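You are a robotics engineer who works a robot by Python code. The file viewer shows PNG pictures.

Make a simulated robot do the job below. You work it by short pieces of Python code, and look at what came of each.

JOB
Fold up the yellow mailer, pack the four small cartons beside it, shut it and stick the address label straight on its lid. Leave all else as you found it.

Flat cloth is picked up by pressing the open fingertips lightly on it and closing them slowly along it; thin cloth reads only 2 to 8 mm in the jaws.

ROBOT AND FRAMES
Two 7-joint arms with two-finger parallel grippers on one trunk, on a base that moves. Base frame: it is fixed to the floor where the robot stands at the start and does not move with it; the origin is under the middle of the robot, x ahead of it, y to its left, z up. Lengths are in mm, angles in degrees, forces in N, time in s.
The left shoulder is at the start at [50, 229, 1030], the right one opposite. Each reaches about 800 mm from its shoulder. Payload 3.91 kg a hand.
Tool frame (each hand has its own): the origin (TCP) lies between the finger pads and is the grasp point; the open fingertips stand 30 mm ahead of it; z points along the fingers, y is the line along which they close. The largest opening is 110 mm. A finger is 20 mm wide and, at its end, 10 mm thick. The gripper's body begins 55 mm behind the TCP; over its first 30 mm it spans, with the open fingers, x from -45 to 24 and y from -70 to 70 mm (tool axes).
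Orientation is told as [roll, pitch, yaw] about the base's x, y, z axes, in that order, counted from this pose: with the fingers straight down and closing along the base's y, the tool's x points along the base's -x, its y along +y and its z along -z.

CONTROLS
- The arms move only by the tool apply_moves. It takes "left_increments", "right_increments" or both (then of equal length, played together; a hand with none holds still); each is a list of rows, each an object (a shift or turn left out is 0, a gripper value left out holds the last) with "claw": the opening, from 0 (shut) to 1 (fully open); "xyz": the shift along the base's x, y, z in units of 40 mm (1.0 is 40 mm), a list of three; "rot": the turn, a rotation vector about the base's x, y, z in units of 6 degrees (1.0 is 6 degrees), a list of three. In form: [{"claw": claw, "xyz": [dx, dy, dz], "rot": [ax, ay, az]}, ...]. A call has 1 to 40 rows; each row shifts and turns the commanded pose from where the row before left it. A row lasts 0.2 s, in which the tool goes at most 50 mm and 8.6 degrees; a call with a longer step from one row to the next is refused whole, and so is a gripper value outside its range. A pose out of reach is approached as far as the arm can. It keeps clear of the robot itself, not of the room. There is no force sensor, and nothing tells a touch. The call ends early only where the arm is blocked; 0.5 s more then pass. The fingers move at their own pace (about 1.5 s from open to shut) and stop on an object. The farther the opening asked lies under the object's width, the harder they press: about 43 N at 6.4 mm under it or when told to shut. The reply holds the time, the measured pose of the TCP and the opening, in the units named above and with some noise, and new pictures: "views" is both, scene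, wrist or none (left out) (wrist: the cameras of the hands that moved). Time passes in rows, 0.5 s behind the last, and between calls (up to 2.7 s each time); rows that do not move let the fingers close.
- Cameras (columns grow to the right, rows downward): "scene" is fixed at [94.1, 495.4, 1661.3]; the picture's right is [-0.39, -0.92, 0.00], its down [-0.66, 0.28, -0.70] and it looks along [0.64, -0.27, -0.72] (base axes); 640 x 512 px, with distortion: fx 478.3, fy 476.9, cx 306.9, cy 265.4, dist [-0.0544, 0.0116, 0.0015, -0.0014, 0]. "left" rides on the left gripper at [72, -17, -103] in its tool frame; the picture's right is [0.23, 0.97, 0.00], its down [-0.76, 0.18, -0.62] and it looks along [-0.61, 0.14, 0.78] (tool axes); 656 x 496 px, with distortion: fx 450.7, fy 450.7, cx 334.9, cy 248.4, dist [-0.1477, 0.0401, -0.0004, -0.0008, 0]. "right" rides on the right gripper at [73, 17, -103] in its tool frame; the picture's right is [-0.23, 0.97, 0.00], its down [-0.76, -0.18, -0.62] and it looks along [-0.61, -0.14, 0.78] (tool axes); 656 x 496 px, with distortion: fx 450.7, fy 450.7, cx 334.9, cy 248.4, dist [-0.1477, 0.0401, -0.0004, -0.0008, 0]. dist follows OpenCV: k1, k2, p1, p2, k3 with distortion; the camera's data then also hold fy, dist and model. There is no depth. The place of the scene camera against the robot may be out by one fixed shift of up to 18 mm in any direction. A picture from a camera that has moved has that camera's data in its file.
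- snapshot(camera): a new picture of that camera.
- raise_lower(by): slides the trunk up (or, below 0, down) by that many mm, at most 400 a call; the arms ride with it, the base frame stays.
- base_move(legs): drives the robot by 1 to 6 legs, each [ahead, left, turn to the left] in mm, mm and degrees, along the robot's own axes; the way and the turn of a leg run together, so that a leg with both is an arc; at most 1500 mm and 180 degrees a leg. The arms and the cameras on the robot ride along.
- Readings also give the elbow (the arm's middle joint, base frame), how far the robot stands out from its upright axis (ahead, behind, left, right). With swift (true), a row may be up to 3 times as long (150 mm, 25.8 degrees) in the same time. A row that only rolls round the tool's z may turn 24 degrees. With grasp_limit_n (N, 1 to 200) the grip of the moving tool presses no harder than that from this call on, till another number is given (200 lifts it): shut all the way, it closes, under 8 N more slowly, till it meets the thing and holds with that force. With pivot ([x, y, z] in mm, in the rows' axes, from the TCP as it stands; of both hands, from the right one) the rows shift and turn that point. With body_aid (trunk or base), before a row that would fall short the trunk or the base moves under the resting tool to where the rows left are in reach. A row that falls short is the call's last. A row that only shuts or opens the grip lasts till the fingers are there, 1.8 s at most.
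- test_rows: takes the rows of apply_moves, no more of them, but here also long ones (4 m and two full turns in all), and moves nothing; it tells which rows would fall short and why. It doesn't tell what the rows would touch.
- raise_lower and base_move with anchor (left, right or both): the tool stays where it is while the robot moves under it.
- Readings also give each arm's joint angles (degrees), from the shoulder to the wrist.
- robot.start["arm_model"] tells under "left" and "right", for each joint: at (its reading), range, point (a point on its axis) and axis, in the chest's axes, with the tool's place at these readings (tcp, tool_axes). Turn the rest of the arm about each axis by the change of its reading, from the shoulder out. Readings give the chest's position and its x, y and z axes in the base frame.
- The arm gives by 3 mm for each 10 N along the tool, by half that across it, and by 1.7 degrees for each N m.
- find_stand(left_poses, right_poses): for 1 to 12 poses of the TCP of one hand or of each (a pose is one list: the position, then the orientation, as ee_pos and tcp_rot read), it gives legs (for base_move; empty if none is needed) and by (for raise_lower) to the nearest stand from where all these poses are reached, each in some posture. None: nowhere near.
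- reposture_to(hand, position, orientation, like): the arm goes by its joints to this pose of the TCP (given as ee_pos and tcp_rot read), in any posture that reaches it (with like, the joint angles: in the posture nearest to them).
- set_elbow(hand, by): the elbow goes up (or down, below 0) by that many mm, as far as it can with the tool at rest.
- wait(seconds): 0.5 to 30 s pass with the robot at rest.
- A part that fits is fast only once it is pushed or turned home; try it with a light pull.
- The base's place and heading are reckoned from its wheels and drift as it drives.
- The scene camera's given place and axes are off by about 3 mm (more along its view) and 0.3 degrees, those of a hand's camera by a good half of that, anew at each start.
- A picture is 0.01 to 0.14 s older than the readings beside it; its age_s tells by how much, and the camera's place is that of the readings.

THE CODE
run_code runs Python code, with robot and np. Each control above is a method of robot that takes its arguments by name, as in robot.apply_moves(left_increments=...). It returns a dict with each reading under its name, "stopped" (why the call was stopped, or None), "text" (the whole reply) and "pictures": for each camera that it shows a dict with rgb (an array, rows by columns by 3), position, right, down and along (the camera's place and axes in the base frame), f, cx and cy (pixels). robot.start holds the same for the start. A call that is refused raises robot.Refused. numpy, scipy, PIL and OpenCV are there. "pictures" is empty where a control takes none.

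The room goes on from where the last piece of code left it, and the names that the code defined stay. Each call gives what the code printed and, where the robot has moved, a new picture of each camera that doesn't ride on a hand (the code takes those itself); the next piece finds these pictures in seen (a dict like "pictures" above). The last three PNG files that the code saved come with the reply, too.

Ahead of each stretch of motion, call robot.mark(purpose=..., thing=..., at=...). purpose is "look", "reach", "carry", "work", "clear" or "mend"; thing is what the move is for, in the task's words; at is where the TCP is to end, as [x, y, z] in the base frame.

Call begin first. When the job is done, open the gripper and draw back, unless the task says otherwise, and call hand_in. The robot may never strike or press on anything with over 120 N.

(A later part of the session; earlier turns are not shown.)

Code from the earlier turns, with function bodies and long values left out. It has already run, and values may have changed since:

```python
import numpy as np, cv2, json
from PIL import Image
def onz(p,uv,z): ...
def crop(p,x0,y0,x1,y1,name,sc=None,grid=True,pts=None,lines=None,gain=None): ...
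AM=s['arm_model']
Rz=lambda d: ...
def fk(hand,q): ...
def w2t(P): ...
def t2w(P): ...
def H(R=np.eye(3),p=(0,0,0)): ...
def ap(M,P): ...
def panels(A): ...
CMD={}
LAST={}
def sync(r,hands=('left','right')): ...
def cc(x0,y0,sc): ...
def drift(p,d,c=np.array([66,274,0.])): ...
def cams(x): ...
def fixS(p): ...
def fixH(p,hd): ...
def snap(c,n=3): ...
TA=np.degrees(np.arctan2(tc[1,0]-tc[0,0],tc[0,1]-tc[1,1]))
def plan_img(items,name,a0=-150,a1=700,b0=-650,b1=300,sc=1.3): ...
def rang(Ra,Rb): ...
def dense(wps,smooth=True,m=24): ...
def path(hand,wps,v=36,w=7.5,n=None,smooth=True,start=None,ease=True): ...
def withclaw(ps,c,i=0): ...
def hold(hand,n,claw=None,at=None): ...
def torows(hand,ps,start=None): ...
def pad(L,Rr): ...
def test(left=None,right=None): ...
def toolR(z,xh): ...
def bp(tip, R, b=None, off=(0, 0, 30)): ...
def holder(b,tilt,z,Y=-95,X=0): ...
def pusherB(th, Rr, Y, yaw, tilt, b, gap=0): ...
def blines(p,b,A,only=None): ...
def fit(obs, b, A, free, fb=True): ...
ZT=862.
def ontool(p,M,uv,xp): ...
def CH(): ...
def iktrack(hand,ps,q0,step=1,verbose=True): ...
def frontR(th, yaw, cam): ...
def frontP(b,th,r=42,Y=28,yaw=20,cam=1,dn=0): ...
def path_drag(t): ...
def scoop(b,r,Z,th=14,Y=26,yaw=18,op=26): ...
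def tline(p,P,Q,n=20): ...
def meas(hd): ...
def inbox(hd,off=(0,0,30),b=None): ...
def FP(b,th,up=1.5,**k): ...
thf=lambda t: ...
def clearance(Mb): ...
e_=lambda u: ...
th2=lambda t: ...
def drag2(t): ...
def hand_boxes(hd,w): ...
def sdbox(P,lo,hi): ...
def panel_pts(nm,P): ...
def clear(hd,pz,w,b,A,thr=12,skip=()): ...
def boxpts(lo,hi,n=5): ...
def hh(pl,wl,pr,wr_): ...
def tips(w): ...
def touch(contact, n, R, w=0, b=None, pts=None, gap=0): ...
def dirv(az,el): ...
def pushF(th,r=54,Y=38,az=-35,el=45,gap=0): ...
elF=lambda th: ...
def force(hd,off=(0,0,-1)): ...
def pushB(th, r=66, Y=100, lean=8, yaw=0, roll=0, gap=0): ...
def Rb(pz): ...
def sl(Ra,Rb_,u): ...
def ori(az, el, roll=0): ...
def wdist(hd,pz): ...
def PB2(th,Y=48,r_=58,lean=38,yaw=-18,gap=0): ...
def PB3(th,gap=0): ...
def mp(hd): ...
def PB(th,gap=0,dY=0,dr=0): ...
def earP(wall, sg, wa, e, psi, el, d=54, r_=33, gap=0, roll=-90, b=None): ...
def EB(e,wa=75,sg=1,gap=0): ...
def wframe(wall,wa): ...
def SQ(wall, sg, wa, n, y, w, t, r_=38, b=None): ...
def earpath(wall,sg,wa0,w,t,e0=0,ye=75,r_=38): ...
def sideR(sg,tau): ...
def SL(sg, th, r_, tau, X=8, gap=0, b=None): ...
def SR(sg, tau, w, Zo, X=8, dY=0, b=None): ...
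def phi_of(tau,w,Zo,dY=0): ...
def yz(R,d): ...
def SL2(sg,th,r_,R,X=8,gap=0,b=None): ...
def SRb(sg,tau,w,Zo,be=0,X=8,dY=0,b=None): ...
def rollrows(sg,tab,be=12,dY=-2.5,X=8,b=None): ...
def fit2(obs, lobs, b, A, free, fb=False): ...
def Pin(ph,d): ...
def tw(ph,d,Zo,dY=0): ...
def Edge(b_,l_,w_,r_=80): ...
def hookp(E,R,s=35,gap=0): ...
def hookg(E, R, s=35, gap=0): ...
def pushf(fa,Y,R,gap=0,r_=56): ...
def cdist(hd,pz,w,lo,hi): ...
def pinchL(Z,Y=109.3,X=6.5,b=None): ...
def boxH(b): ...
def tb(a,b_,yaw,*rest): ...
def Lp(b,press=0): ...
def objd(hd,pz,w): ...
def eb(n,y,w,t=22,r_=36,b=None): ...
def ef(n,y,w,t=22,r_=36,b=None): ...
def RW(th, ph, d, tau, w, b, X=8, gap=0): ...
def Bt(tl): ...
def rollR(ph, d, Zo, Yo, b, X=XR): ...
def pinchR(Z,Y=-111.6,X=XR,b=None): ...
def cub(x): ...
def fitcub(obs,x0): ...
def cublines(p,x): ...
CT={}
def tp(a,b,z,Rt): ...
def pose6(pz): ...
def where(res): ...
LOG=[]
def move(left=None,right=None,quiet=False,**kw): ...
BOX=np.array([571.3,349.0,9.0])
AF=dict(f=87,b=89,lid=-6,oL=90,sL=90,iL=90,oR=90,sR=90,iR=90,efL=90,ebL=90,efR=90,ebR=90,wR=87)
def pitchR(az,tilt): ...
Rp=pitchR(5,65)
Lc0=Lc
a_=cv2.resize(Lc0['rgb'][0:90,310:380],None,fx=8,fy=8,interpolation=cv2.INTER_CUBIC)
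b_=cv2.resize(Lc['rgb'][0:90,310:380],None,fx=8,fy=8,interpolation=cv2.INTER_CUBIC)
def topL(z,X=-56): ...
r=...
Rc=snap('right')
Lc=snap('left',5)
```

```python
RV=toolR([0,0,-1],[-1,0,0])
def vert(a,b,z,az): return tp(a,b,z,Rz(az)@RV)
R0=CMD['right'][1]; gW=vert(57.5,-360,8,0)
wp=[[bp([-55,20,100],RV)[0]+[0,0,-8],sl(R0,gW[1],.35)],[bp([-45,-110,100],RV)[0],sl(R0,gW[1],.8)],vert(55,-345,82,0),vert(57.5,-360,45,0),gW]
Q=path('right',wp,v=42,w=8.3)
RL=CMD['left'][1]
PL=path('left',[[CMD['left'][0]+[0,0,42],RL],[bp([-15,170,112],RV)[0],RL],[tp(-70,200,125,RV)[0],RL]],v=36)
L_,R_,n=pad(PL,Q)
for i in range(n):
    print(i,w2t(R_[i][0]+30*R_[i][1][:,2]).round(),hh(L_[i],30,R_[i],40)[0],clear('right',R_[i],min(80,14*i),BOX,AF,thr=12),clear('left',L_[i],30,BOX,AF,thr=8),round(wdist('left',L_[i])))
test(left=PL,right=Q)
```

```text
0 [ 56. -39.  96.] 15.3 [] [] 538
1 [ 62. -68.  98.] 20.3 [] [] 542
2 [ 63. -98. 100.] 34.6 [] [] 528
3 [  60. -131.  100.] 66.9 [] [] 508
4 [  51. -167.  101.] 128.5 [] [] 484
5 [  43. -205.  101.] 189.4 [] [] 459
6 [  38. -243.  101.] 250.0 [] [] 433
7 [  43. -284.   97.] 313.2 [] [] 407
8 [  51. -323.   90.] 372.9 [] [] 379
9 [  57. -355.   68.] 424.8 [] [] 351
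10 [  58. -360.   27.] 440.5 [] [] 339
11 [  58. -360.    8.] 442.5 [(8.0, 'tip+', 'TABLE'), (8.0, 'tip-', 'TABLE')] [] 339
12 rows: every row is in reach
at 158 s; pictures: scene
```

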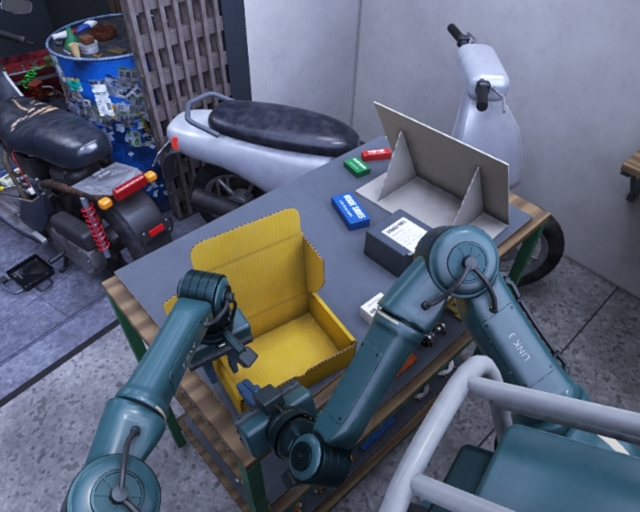

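```python
import inspect
p=snap('scene')
from PIL import Image
Image.fromarray(p['rgb']).resize((1280,1024),Image.LANCZOS).save('s_now.png')
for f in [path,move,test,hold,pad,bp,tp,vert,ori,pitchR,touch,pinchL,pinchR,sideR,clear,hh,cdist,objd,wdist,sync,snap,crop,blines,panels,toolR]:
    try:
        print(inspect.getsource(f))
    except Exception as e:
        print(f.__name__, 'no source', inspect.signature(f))
print(AF)
print(len(PL),len(Q))
for a,b in zip(PL,Q): print(np.round(a[0]),a[2],np.round(b[0]),b[2])
```

```text
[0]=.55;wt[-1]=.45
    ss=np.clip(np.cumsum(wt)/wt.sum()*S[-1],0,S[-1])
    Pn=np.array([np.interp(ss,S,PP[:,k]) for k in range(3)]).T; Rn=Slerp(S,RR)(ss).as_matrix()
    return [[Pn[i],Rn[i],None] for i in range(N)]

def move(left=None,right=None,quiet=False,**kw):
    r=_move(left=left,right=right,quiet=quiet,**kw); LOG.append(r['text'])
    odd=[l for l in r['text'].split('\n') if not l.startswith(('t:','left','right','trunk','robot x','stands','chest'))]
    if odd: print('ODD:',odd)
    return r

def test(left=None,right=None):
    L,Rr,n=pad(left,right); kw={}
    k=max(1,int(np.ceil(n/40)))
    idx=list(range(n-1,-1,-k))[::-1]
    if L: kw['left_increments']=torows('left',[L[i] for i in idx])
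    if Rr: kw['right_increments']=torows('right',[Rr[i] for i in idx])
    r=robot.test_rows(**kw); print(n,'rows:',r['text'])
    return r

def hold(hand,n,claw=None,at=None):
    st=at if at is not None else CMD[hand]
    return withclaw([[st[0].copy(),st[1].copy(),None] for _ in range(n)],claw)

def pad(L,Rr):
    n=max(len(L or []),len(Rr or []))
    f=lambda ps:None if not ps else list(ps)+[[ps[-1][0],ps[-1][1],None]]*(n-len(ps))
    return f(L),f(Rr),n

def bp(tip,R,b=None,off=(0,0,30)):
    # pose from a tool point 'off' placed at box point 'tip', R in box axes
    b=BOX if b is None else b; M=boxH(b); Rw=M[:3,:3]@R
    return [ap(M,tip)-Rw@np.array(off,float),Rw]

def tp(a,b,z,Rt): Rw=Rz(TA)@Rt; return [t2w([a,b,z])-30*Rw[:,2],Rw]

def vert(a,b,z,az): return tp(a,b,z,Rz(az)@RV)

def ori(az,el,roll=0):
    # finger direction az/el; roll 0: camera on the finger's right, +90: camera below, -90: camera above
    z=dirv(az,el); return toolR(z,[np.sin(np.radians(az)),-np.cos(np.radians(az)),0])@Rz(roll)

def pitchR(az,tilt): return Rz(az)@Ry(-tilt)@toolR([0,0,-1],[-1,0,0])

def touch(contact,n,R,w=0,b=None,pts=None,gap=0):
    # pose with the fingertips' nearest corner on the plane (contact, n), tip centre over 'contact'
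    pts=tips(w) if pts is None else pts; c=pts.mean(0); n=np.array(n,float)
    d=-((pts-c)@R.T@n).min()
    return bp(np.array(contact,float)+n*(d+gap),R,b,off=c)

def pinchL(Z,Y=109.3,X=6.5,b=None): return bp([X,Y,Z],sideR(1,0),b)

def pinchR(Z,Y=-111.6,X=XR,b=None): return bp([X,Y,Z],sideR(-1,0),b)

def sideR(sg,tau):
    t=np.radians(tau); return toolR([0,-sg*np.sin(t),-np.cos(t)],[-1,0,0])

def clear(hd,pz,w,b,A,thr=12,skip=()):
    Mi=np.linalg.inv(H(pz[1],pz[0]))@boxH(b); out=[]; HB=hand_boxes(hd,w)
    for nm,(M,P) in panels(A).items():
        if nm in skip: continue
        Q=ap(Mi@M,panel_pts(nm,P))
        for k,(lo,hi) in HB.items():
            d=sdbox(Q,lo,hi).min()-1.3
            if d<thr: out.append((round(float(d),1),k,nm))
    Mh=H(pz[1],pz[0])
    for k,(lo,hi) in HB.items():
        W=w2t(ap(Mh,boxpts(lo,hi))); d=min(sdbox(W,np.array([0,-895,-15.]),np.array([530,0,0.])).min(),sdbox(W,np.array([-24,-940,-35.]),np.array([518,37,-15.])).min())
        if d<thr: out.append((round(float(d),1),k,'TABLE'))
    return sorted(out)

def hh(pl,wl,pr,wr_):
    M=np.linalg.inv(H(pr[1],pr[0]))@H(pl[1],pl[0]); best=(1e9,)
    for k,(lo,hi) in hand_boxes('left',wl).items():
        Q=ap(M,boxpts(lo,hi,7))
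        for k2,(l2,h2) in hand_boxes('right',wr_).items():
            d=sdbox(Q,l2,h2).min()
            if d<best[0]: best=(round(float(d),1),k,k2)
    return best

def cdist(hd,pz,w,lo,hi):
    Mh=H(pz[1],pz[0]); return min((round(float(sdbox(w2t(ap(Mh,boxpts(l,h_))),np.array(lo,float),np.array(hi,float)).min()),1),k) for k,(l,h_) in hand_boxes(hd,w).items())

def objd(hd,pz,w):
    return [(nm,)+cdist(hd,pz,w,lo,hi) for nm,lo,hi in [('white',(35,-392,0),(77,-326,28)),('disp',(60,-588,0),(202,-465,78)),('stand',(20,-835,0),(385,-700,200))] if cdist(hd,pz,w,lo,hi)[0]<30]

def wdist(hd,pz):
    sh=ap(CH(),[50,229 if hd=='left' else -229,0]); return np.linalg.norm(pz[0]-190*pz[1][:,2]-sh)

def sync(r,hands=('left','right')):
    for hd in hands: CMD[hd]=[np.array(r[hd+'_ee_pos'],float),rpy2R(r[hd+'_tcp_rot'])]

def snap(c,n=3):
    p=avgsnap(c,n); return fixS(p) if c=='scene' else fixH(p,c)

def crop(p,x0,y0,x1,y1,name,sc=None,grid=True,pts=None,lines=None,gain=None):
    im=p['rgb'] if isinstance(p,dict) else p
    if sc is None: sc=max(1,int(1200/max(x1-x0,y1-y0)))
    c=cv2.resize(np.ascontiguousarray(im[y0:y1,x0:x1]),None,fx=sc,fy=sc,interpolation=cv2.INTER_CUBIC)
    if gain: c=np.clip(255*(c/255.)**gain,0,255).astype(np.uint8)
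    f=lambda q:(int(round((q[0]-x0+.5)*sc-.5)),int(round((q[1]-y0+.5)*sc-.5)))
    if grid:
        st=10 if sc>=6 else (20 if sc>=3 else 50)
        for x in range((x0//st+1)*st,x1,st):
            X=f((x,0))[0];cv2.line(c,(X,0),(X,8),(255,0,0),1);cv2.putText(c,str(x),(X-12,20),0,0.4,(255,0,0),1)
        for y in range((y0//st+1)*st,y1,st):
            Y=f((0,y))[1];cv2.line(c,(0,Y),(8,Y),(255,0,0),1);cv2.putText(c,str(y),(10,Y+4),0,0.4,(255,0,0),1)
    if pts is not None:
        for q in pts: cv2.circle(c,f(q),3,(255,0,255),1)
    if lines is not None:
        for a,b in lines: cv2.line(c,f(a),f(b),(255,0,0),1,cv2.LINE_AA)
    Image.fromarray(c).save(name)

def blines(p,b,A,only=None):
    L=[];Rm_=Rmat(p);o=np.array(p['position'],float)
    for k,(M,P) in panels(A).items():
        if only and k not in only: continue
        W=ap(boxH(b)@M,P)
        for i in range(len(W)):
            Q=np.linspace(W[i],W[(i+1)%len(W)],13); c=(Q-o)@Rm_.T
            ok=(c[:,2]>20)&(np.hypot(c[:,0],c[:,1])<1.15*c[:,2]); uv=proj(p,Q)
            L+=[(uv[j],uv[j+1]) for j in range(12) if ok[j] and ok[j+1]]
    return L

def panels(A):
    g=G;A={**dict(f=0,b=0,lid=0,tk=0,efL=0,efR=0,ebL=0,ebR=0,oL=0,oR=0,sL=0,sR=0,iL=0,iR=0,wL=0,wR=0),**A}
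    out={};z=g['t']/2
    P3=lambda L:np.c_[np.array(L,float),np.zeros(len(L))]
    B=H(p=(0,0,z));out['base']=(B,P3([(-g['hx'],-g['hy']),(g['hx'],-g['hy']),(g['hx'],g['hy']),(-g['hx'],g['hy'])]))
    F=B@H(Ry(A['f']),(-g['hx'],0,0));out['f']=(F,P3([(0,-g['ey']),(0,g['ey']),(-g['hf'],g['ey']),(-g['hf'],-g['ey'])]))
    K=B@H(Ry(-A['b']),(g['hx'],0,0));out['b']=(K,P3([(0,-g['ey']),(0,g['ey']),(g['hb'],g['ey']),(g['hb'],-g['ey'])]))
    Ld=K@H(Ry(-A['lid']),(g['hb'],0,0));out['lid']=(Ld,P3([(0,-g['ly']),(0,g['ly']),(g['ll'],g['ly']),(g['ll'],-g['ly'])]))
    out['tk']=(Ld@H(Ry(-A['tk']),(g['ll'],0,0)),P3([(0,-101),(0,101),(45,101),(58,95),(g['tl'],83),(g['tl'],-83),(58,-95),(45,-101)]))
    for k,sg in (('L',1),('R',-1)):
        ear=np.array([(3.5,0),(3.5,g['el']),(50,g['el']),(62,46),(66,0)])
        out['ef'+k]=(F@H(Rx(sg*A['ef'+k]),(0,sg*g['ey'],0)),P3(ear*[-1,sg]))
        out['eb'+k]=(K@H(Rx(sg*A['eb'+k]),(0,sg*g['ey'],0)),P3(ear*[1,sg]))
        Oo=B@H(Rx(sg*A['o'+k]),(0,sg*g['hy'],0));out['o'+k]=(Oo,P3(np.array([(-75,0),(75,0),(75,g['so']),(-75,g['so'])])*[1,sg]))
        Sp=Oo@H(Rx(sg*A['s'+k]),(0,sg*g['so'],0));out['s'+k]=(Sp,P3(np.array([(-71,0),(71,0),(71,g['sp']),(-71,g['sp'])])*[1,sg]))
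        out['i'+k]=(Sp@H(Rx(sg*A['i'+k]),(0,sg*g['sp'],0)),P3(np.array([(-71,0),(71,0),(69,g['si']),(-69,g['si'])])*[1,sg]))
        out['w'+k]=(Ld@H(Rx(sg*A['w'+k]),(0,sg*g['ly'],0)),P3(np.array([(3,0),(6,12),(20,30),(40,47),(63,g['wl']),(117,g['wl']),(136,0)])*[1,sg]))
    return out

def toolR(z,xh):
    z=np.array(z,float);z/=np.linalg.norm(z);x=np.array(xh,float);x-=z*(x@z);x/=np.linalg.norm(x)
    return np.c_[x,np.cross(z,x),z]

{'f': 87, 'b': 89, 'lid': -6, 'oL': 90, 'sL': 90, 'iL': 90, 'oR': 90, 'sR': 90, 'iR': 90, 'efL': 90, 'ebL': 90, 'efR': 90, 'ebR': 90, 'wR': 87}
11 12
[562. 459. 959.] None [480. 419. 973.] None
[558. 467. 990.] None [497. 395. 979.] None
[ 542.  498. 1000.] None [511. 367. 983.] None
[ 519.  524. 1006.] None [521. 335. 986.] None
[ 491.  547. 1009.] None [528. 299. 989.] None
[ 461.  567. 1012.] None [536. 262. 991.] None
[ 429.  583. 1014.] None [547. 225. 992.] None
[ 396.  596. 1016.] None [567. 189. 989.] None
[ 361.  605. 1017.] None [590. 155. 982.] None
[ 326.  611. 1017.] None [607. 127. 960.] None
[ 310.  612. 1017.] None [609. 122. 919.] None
at 158 s; pictures: s_now.png
```

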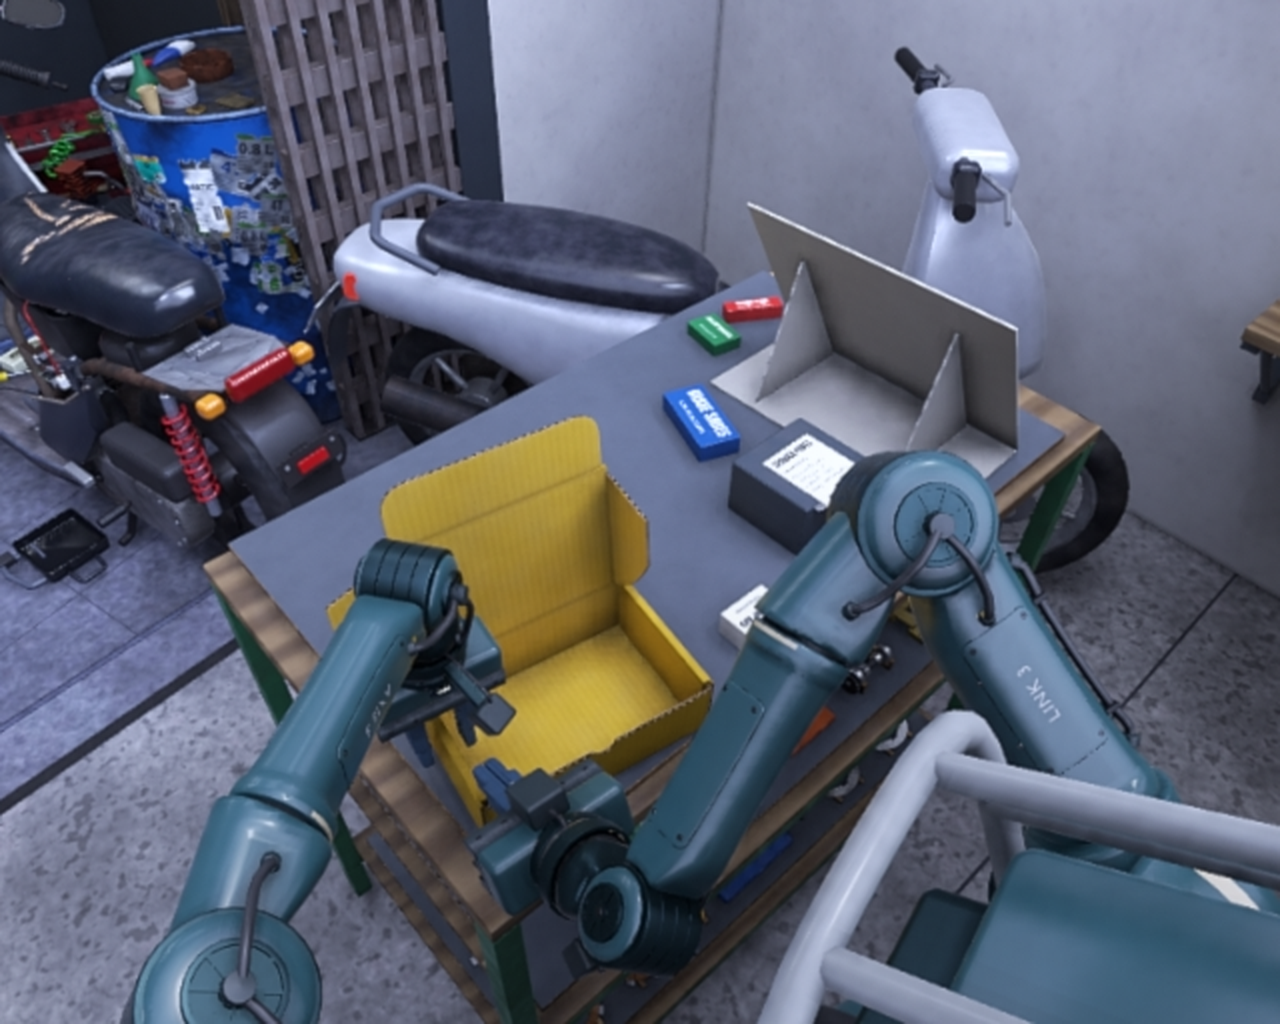

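```python
gW=vert(57.5,-360,8,0)
Q[2][2]=80
robot.mark(purpose='reach',thing='white carton',at=[float(v) for v in gW[0]])
r=move(left=PL[:10],right=Q[:10]) if False else None
# keep both paths whole, stop the right hand 40 mm above its grasp for the picture
r=move(left=PL,right=Q[:11])
pr=snap('right'); ps=snap('scene')
crop(pr,0,0,656,496,'r.png',2,lines=cublines(pr,CT['white'])+blines(pr,BOX,AF,only=['f','oR','b','wR']))
crop(ps,140,170,460,440,'s.png',4,lines=blines(ps,BOX,AF,only=['f','oR','oL','b','wR','lid','tk','wL']))
```

```text
t 161.0 stopped None
left [ 308.9  612.3 1016.2] [-0.2 -0.1  9. ] w 30.0 err [-0.75  0.18 -0.8 ] [-0.18 -0.13 -0.  ] q [ 137.   60. -108.  120.  -59.   98. -130.] elb [  76.  794. 1149.]
right [610.6 123.  917.4] [ 0.3  0.2 18.7] w 79.7 err [ 1.22  0.79 -1.33] [0.22 0.29 0.07] q [ 123.   56. -121.   96.  -72.   86. -145.] elb [ 415. -109. 1125.]
at 161 s; pictures: scene, r.png, s.png
```

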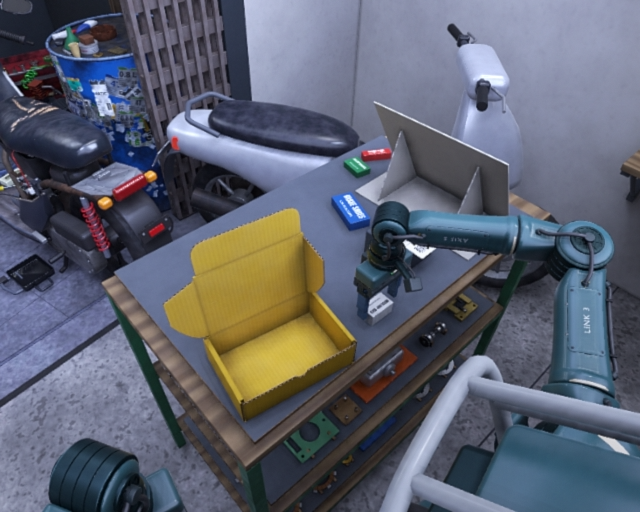

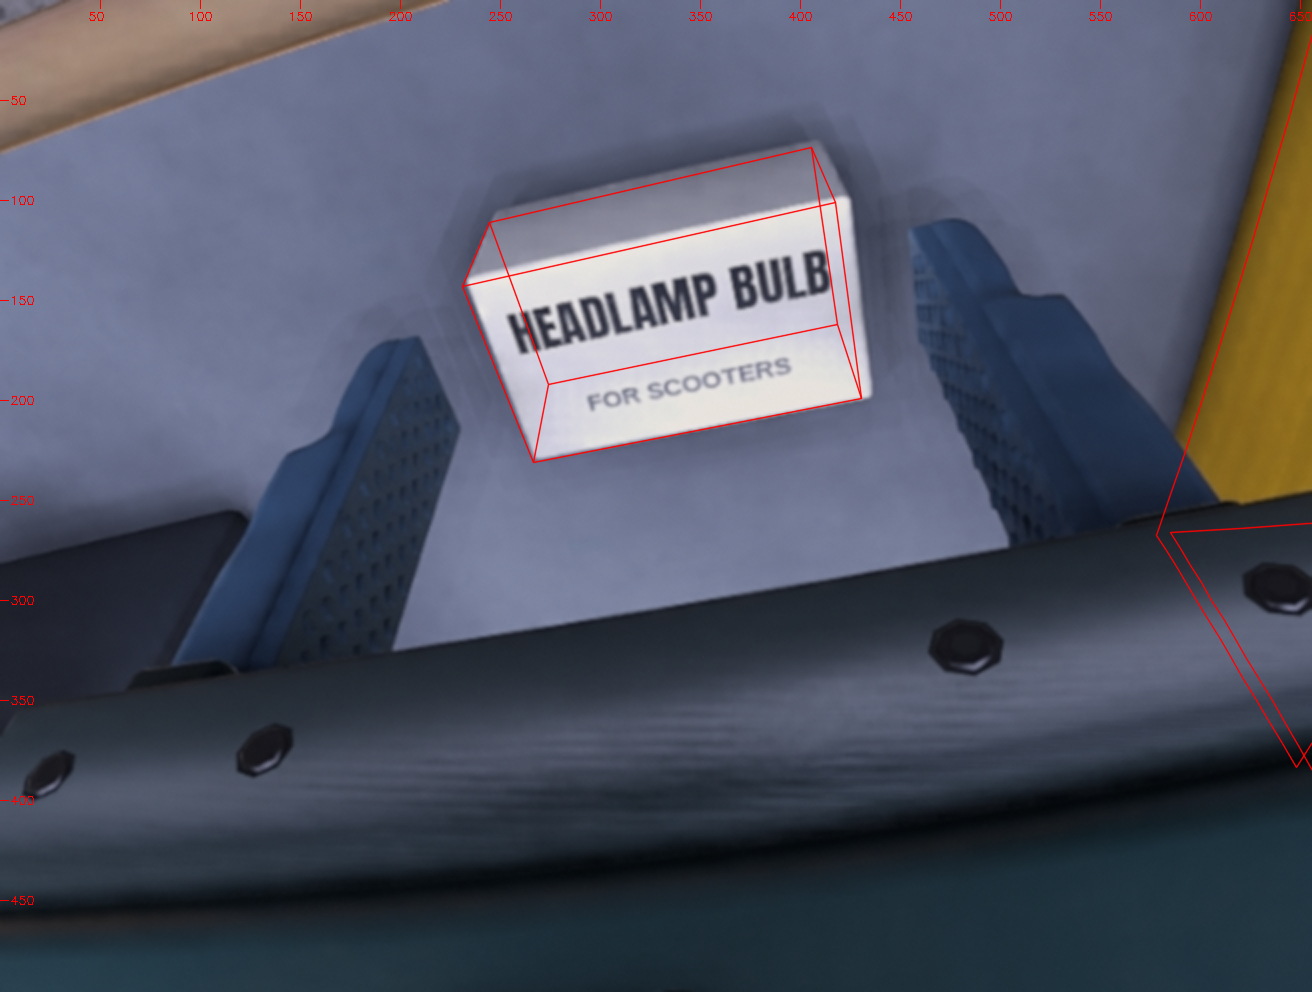

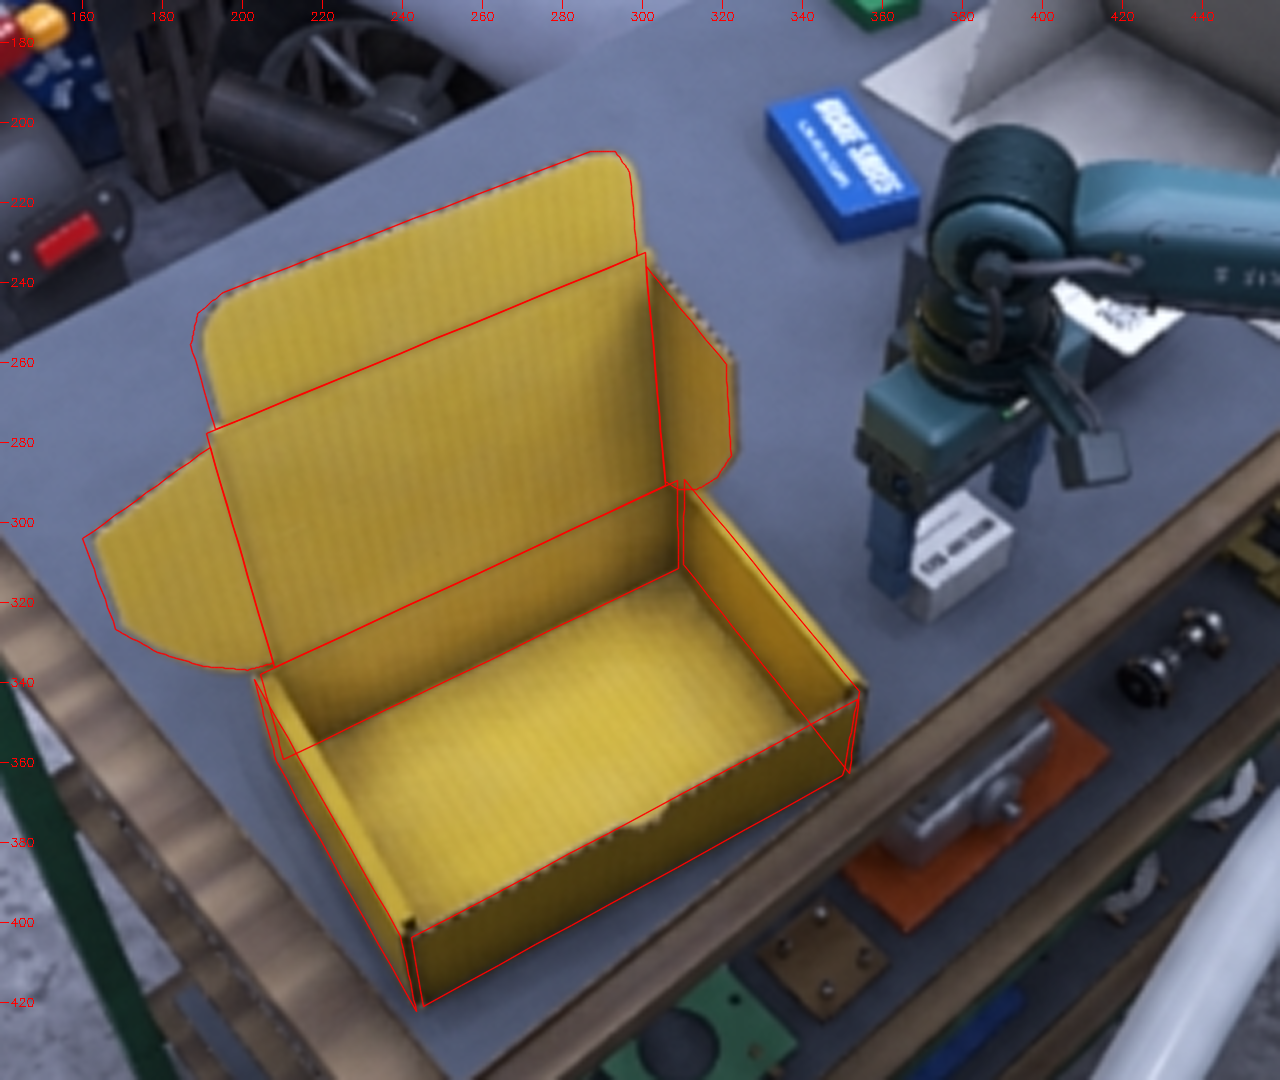

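```python
h=cc(140,170,4)
obs=[(ps,h(648,251),'lid',(143.5,-105)),(ps,h(218,430),'lid',(143.5,105)),(ps,h(96,540),'wL',(117,60)),(ps,h(420,1008),'base',(-74.5,115.5)),(ps,h(853,773),'base',(-74.5,-115.5)),
     (ps,h(866,688),'oR',(-75,-68)),(ps,h(402,933),'oL',(-75,68)),(ps,h(733,360),'wR',(117,-60))]
b2,A2=fit2(obs,[],BOX,AF,['lid','wR'],fb=True)
BOX=b2; AF=dict(A2)
gW=vert(57,-359.3,8,0)
RVb=toolR([0,0,-1],[-1,0,0])
print(ap(np.linalg.inv(boxH(BOX)),gW[0]))
pW=bp([-36,-9,11.5],RVb)
Pc=path('right',[vert(48,-358,60,-2),bp([-40,-205,104],RVb),bp([-42,-110,106],RVb),bp([-39,-25,102],RVb),bp([-36,-9,70],RVb),pW],start=gW,v=34)
for q in Pc: print(np.round(ap(np.linalg.inv(boxH(BOX)),q[0]+30*q[1][:,2])),clear('right',q,60,BOX,AF,14)[:3])
print(clear('right',pW,74,BOX,AF,20))
test(right=path('right',[gW],v=25)+Pc)
```

```text
box [571.2 346.    8.9] {'lid': -5.8, 'wR': 86.2} res [ 1.   0.1 -1.1  0.3 -1.5 -0.9  0.3 -0.2  0.2 -0.6 -0.2  0.3  1.1 -0.   0.3  0.6]
[   2.56 -226.44   38.  ]
[   1. -227.   26.] []
[  -6. -227.   58.] []
[ -21. -220.   85.] []
[ -40. -204.  104.] []
[ -44. -172.  105.] []
[ -43. -139.  106.] []
[ -42. -106.  106.] []
[-42. -74. 105.] []
[-41. -41. 104.] []
[-37. -15.  90.] []
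[-36.  -9.  59.] []
[-36.  -9.  26.] []
[-36.  -9.  12.] [(8.9, 'tip+', 'base'), (8.9, 'tip-', 'base'), (11.5, 'tip+', 'TABLE')]
[(8.9, 'tip+', 'base'), (8.9, 'tip-', 'base'), (11.5, 'tip+', 'TABLE'), (11.5, 'tip-', 'TABLE')]
14 rows: every row is in reach
at 161 s; pictures: scene
```

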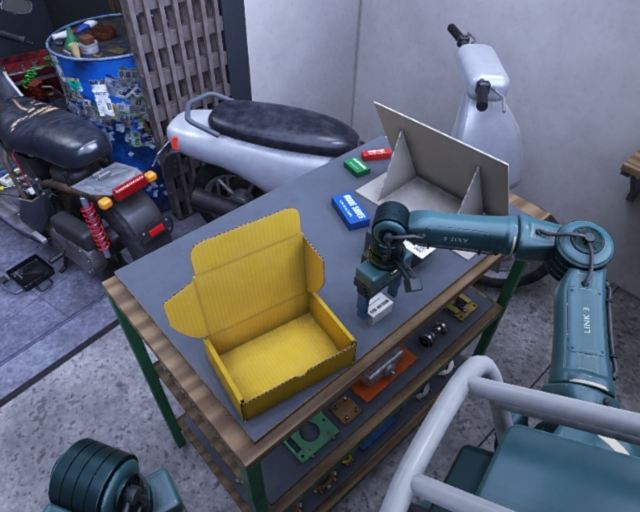

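```python
D=path('right',[gW],v=22)
D+=hold('right',1,0,at=gW)
r=move(right=D,grasp_limit_n=20)
print(r['text'])
w=r['right_claw']*110 if 'right_claw' in r else None
print([k for k in r.keys()])
```

```text
t 162.7 stopped None
left [ 309.   612.3 1016.2] [-0.2 -0.2  9. ] w 30.0 err [-0.65  0.18 -0.8 ] [-0.17 -0.23 -0.  ] q [ 137.   60. -108.  120.  -59.   98. -130.] elb [  76.  794. 1149.]
right [610.4 122.5 899.5] [ 0.3  0.2 18.7] w 58.2 err [ 1.72 -0.21 -0.5 ] [0.22 0.29 0.07] q [ 122.   56. -122.   97.  -73.   83. -145.] elb [ 420. -108. 1119.]
t: 162.7
left_ee_pos: [309.0, 612.3, 1016.2]
left_tcp_rot: [-0.2, -0.2, 9.0]
left_width: 30.0
left_joint angles: [136.7, 59.7, -108.1, 120.4, -58.9, 98.3, -130.1]
left_elbow: [76.3, 793.8, 1148.8]
right_ee_pos: [610.4, 122.5, 899.5]
right_tcp_rot: [0.3, 0.2, 18.7]
right_width: 58.2
right_joint angles: [121.5, 56.1, -121.6, 97.3, -73.3, 83.4, -144.8]
right_elbow: [419.5, -107.6, 1119.1]
right joints allow a turn about the tool's z of: [320.0, -20.0]
trunk travel left (down, up): [-250.0, 253.0]
robot x, y, heading: [66.0, 274.7, 18.5]
stands out: [517.0, 295.0, 553.0, 548.0]
chest position: [64.6, 275.9, 1029.6]
chest axes: [[0.9488, 0.316, 0.0], [-0.316, 0.9488, 0.0], [0.0, 0.0, 1.0]]
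['stopped', 'text', 't', 'left_ee_pos', 'left_tcp_rot', 'left_width', 'left_joint angles', 'left_elbow', 'right_ee_pos', 'right_tcp_rot', 'right_width', 'right_joint angles', 'right_elbow', "right joints allow a turn about the tool's z of", 'trunk travel left (down, up)', 'robot x, y, heading', 'stands out', 'chest position', 'chest axes', 'pictures']
at 163 s; pictures: scene
```

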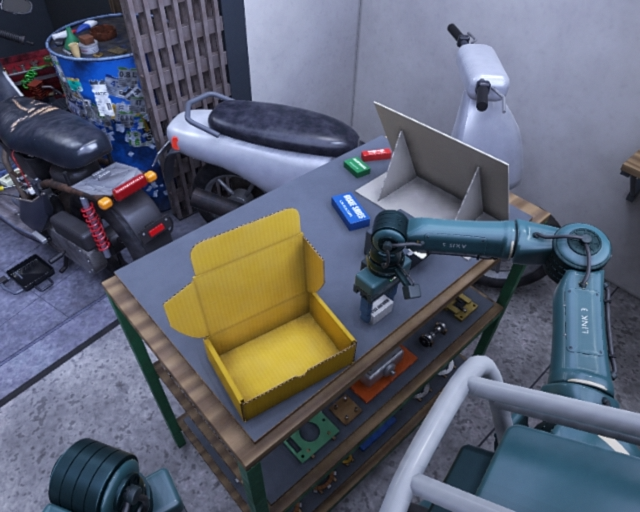

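```python
robot.mark(purpose='carry',thing='white carton',at=[float(v) for v in pW[0]])
r=move(right=Pc)
pr=snap('right'); ps=snap('scene')
crop(pr,0,0,656,496,'r.png',2,lines=blines(pr,BOX,AF,only=['f','iR','iL','b','base']))
crop(ps,140,170,460,440,'s.png',4)
```

```text
t 165.7 stopped None
left [ 309.   612.4 1016.2] [-0.2 -0.2  9. ] w 30.0 err [-0.65  0.28 -0.8 ] [-0.17 -0.23 -0.  ] q [ 137.   60. -108.  120.  -59.   98. -130.] elb [  74.  791. 1154.]
right [538.  332.8 904.5] [0.  0.  9.1] w 58.2 err [0.97 1.2  1.  ] [0.   0.   0.22] q [ 119.   24. -118.   95.  -64.   75. -110.] elb [ 465.   50. 1165.]
at 166 s; pictures: scene, r.png, s.png
```

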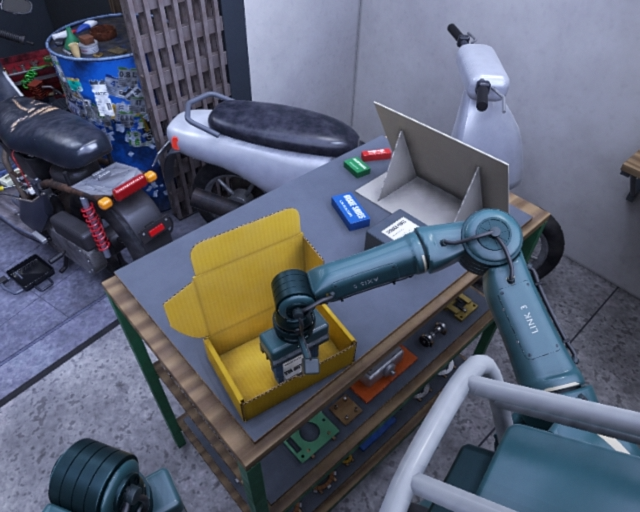

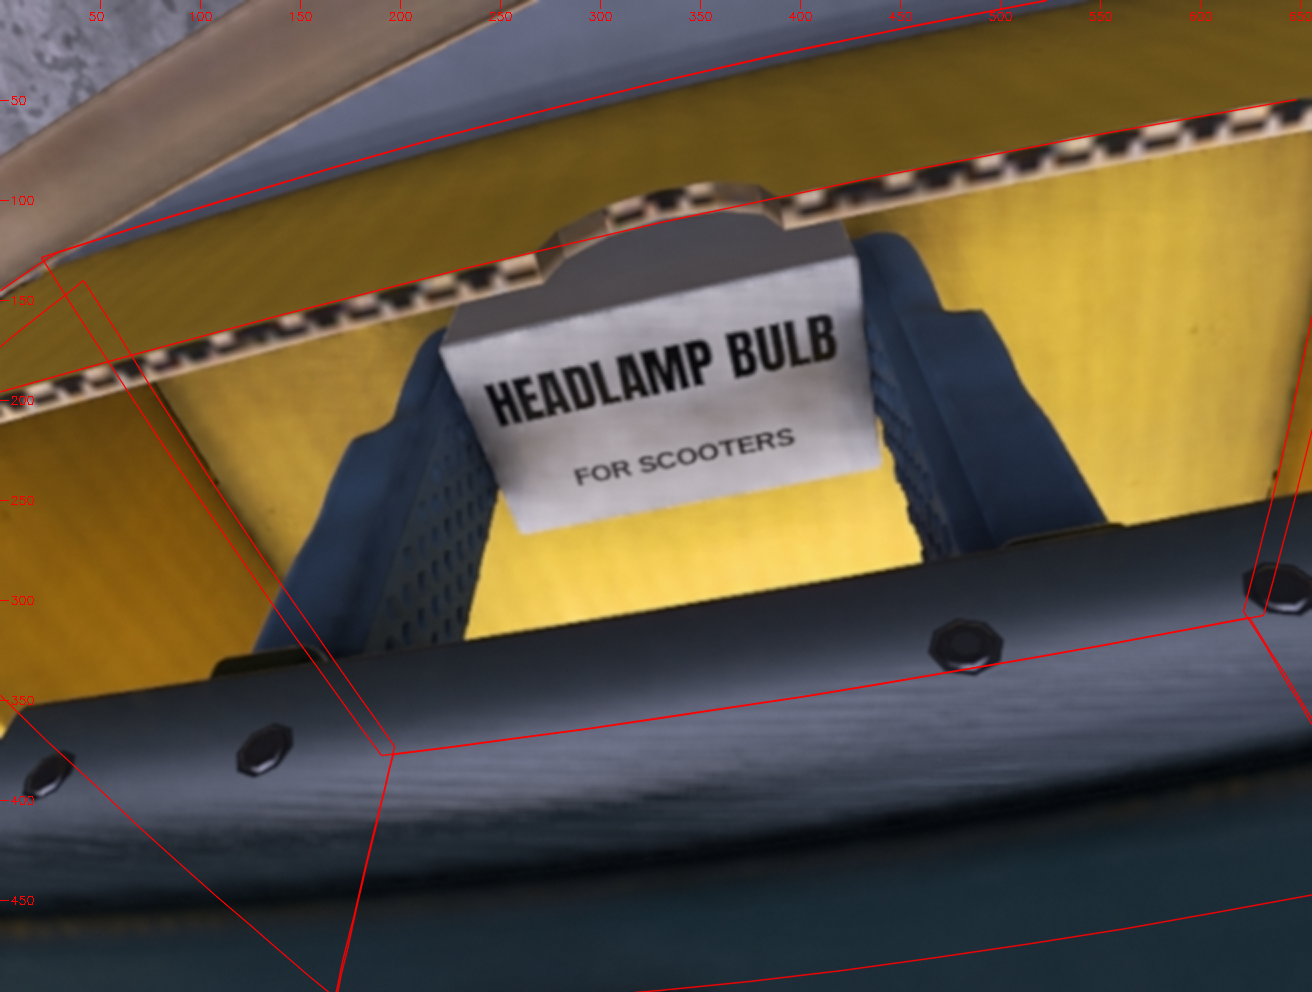

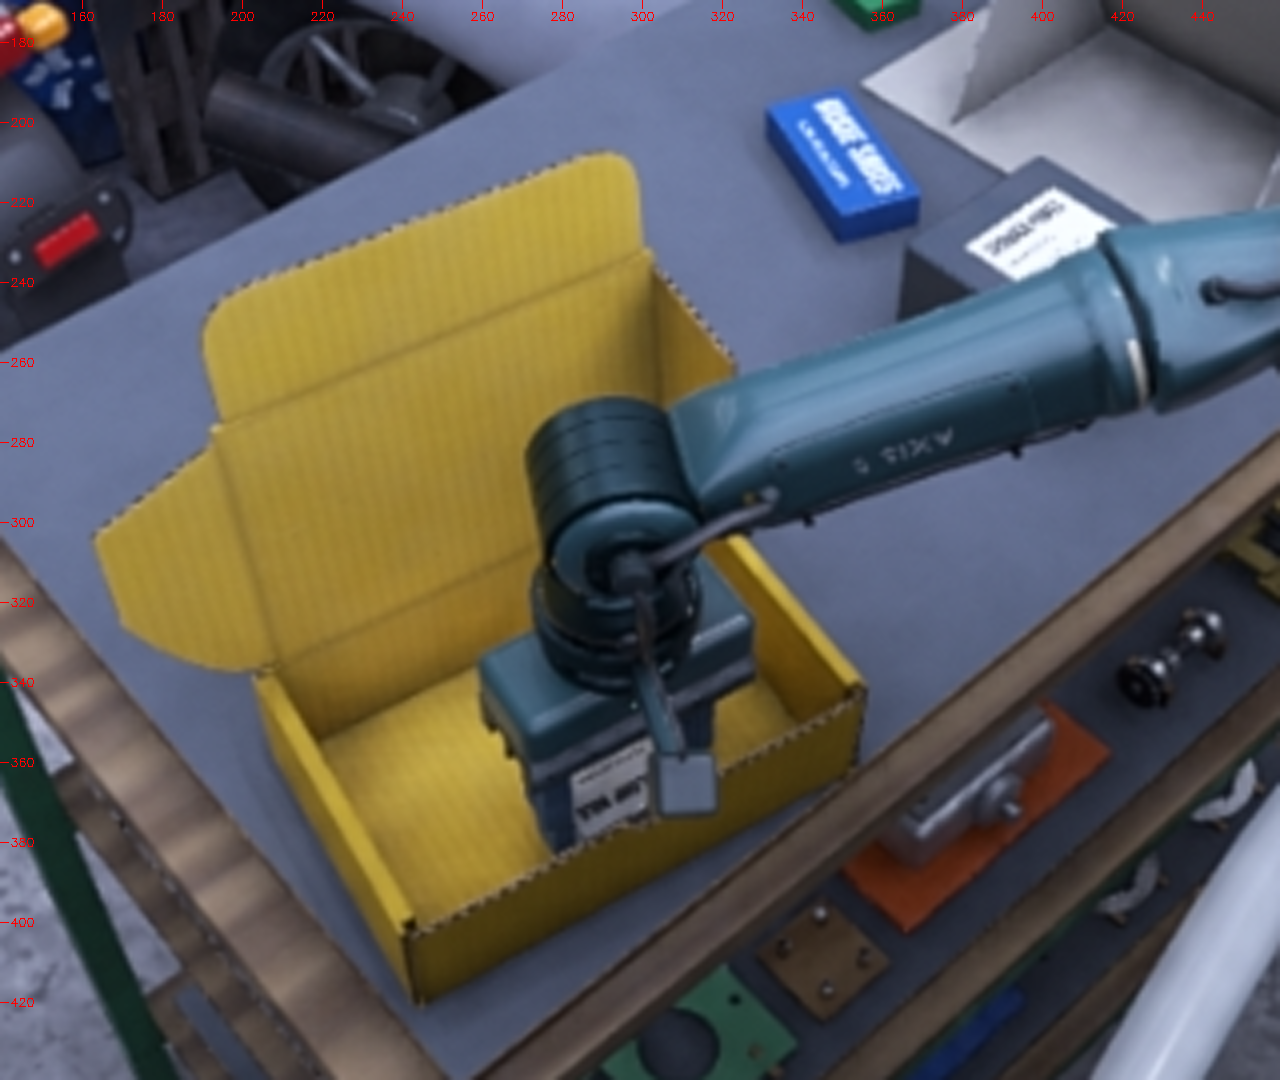

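```python
print(AM['right']['range'])
q=np.array(LAST['right_joint angles']); p_,R_,pts=fk('right',q); print(pts.round(), p_.round())
print(np.linalg.norm(pts[3]-pts[1]),np.linalg.norm(pts[5]-pts[3]),np.linalg.norm(p_-pts[5]))
# how well does my IK predict the elbow?
o=iktrack('right',Pc,[121.5,56.1,-121.6,97.3,-73.3,83.4,-144.8],step=20); print(q)
for uv in [(545,280),(520,290),(563,245),(630,235),(600,330)]: print(uv,w2t(onz(ps,uv,0)).round(),w2t(onz(ps,uv,300)).round())
print(w2t([0,0,ZT]))
import re
rows=[]
for t in LOG:
    m=re.search(r'right_joint angles: (\[.*?\])',t)
    if m: rows.append(eval(m.group(1)))
rows=np.array(rows)
def swivel(hand,q):
    P=fk(hand,q)[2]; s,e,w_=P[1],P[3],P[5]; u=(w_-s)/np.linalg.norm(w_-s); up=np.array([0,0,1.])-u*u[2]; up/=np.linalg.norm(up); rt=np.cross(u,up); v=e-s
    return np.degrees(np.arctan2(v@rt,v@up)),np.linalg.norm(w_-s),np.degrees(np.arctan2(u[1],u[0]))
for q_ in rows[::3]: print(q_.round(),np.round(swivel('right',q_)))
```

```text
[[-66.0, 170.0], [-23.0, 147.0], [-147.0, 147.0], [2.0, 144.0], [-164.0, 164.0], [-115.0, 115.0], [-172.0, 172.0]]
[[  50. -165.    0.]
 [  50. -229.    0.]
 [ 124. -268.   41.]
 [ 307. -341.  133.]
 [ 370. -268.  116.]
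 [ 467.  -97.   62.]
 [ 467.  -97.    7.]] [ 467.  -96. -128.]
310.66835242389226 300.616477269849 190.0001037527544
0 [ 123.   56. -121.   97.  -72.   86. -144.] 0.0 elb [ 213. -476.   95.]
12 [ 118.   25. -117.   95.  -65.   75. -110.] 0.0 elb [ 308. -343.  130.]
[ 119.1   24.5 -117.6   94.9  -64.    74.7 -110.3]
(545, 280) [[   63. -1679.  -862.]] [[   -7. -1344.  -562.]]
(520, 290) [[  109. -1531.  -862.]] [[   31. -1223.  -562.]]
(563, 245) [[  125. -1974.  -862.]] [[   45. -1586.  -562.]]
(630, 235) [[  -77. -2324.  -862.]] [[ -121. -1872.  -562.]]
(600, 330) [[ -252. -1592.  -862.]] [[ -264. -1273.  -562.]]
[-558.99 -281.11    0.  ]
[ 130.   -3. -117.  118. -121.   84.  -49.] [ 42. 350.  51.]
[ 130.   -3. -117.  118. -122.   84.  -48.] [ 42. 349.  51.]
[ 130.   -4. -118.  118. -124.   85.  -47.] [ 41. 347.  51.]
[ 122.   56. -122.   97.  -73.   83. -145.] [ 74. 433. -12.]
at 166 s; pictures: none, as the robot has not moved
```

```python
CHV=None
_CH0=CH
def CH():
    return CHV if CHV is not None else H(np.array(LAST['chest axes']).T,LAST['chest position'])
def chest(a,b,hd,z): 
    p=t2w([a,b,0]); p[2]=z; return H(Rz(TA+hd),p)
def quadpts(c,n=25):
    c=np.array(c,float); u=np.linspace(0,1,n); U,V=np.meshgrid(u,u); U=U.reshape(-1,1);V=V.reshape(-1,1)
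    return (1-U)*(1-V)*c[0]+U*(1-V)*c[1]+U*V*c[2]+(1-U)*V*c[3]
ST=np.vstack([quadpts([(18,-817,0),(387,-817,0),(387,-678,245),(18,-678,245)],45),quadpts([(18,-628,4),(382,-628,4),(382,-818,4),(18,-818,4)])]+[quadpts([(a_,-643,0),(a_,-815,0),(a_,-705,195),(a_,-705,195)],20) for a_ in (94,311)])
STW=np.array([t2w(x) for x in ST])
DW=np.array([t2w(x) for x in quadpts([(56,-468,73),(200,-468,73),(200,-590,73),(56,-590,73)],12)])
def boxcloud(b=None,A=None):
    b=BOX if b is None else b; A=AF if A is None else A
    return np.vstack([ap(boxH(b)@M,panel_pts(nm,P)) for nm,(M,P) in panels(A).items() if nm in('lid','tk','wL','wR','oL','oR','f','b')])
def segd(P,a,b):
    d=b-a; t=np.clip((P-a)@d/(d@d),0,1); return np.linalg.norm(P-a-t[:,None]*d,axis=1).min()
def armclear(hd,q,pz,w,clouds):
    P=ap(CH(),fk(hd,q)[2]); out={}
    Mi=np.linalg.inv(H(pz[1],pz[0])); HB=hand_boxes(hd,w)
    for nm,C in clouds.items():
        ds={'up':segd(C,P[1],P[3])-62,'elb':segd(C,P[3],P[3]+1e-3)-72,'fore':segd(C,P[3],P[5])-45,'wr':segd(C,P[5],P[5]+1e-3)-58}
        Q=ap(Mi,C)
        for k,(lo,hi) in HB.items(): ds[k]=sdbox(Q,lo,hi).min()
        k=min(ds,key=ds.get); out[nm]=(int(ds[k]),k)
    return out
def simarm(hd,rows,q0,w,step=1,extra=None,pr_=True):
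    cl={'stand':STW,'disp':DW,'box':boxcloud()}
    o=iktrack(hd,rows,q0,verbose=False); mins={}
    for i,(pz,(q,e)) in enumerate(zip(rows,o)):
        c=armclear(hd,q,pz,w,cl)
        for k,v in c.items():
            if k not in mins or v[0]<mins[k][0]: mins[k]=v+(i,)
        if pr_ and (i%step==0 or i==len(rows)-1 or e>1): print(i,w2t(pz[0]+30*pz[1][:,2]).round(),q.round(),round(e,1),'sw %d d %d'%swivel(hd,q)[:2],c)
    print('min',mins,'maxerr',round(max(e for _,e in o),1))
    return o[-1][0]
def anchorsim(hd,pz,q0,c0,c1,n=12):
    global CHV
    q=q0
    for s in np.linspace(0,1,n)[1:]:
        CHV=chest(*(np.array(c0)*(1-s)+np.array(c1)*s)); q,e=iktrack(hd,[pz],q,verbose=False)[0]
        if e>1: print('err',s,e)
    print('anchored',q.round(),swivel(hd,q)); return q
A0=[-408,-43,0,1030]
PARK=vert(120,-370,105,-20)
U=path('right',[bp([-37,-12,75],RVb),bp([-42,-60,100],RVb),bp([-44,-180,102],RVb),PARK],start=pW)
q1=simarm('right',U,LAST['right_joint angles'],72,3)
B1=[-335,-440,65,1130]
q2=anchorsim('right',PARK,q1,A0,B1)
RG=lambda tilt:ori(-102.1,90-tilt,-90)
gG=tp(447.3,-701.2-4,7.5,RG(30))
print(np.round(RG(30),2))
P1=path('right',[tp(330,-520,105,ori(-70,70,-90)),tp(455,-675,65,RG(30)),gG],start=PARK)
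CHV=None
```

```text
0 [  56. -139.   30.] [ 121.   25. -117.   94.  -62.   77. -111.] 0.0 sw 61 d 444 {'stand': (255, 'elb'), 'disp': (227, 'elb'), 'box': (28, 'tip+')}
3 [  42. -185.  100.] [ 128.   32. -114.   96.  -59.   86. -115.] 0.0 sw 64 d 439 {'stand': (243, 'elb'), 'disp': (237, 'fin-'), 'box': (25, 'body')}
6 [  20. -281.  102.] [ 133.   49. -118.  103.  -62.   90. -123.] 0.0 sw 72 d 411 {'stand': (219, 'elb'), 'disp': (146, 'tip-'), 'box': (31, 'body')}
9 [  76. -352.  104.] [ 130.   49. -120.   87.  -65.   93. -132.] 0.0 sw 73 d 471 {'stand': (211, 'elb'), 'disp': (75, 'tip-'), 'box': (47, 'body')}
11 [ 120. -370.  105.] [ 125.   43. -120.   72.  -65.   94. -137.] 0.0 sw 71 d 516 {'stand': (208, 'elb'), 'disp': (60, 'tip-'), 'box': (55, 'body')}
min {'stand': (208, 'elb', 10), 'disp': (60, 'tip-', 11), 'box': (25, 'body', 3)} maxerr 0.0
anchored [ 142.  105. -122.  137.  -84.  112.  -58.] (np.float64(108.6659897351765), np.float64(263.1022468849989), np.float64(-36.794949493081646))
[[-0.18 -0.98 -0.1 ]
 [-0.85  0.21 -0.49]
 [ 0.5  -0.   -0.87]]
at 166 s; pictures: none, as the robot has not moved
```

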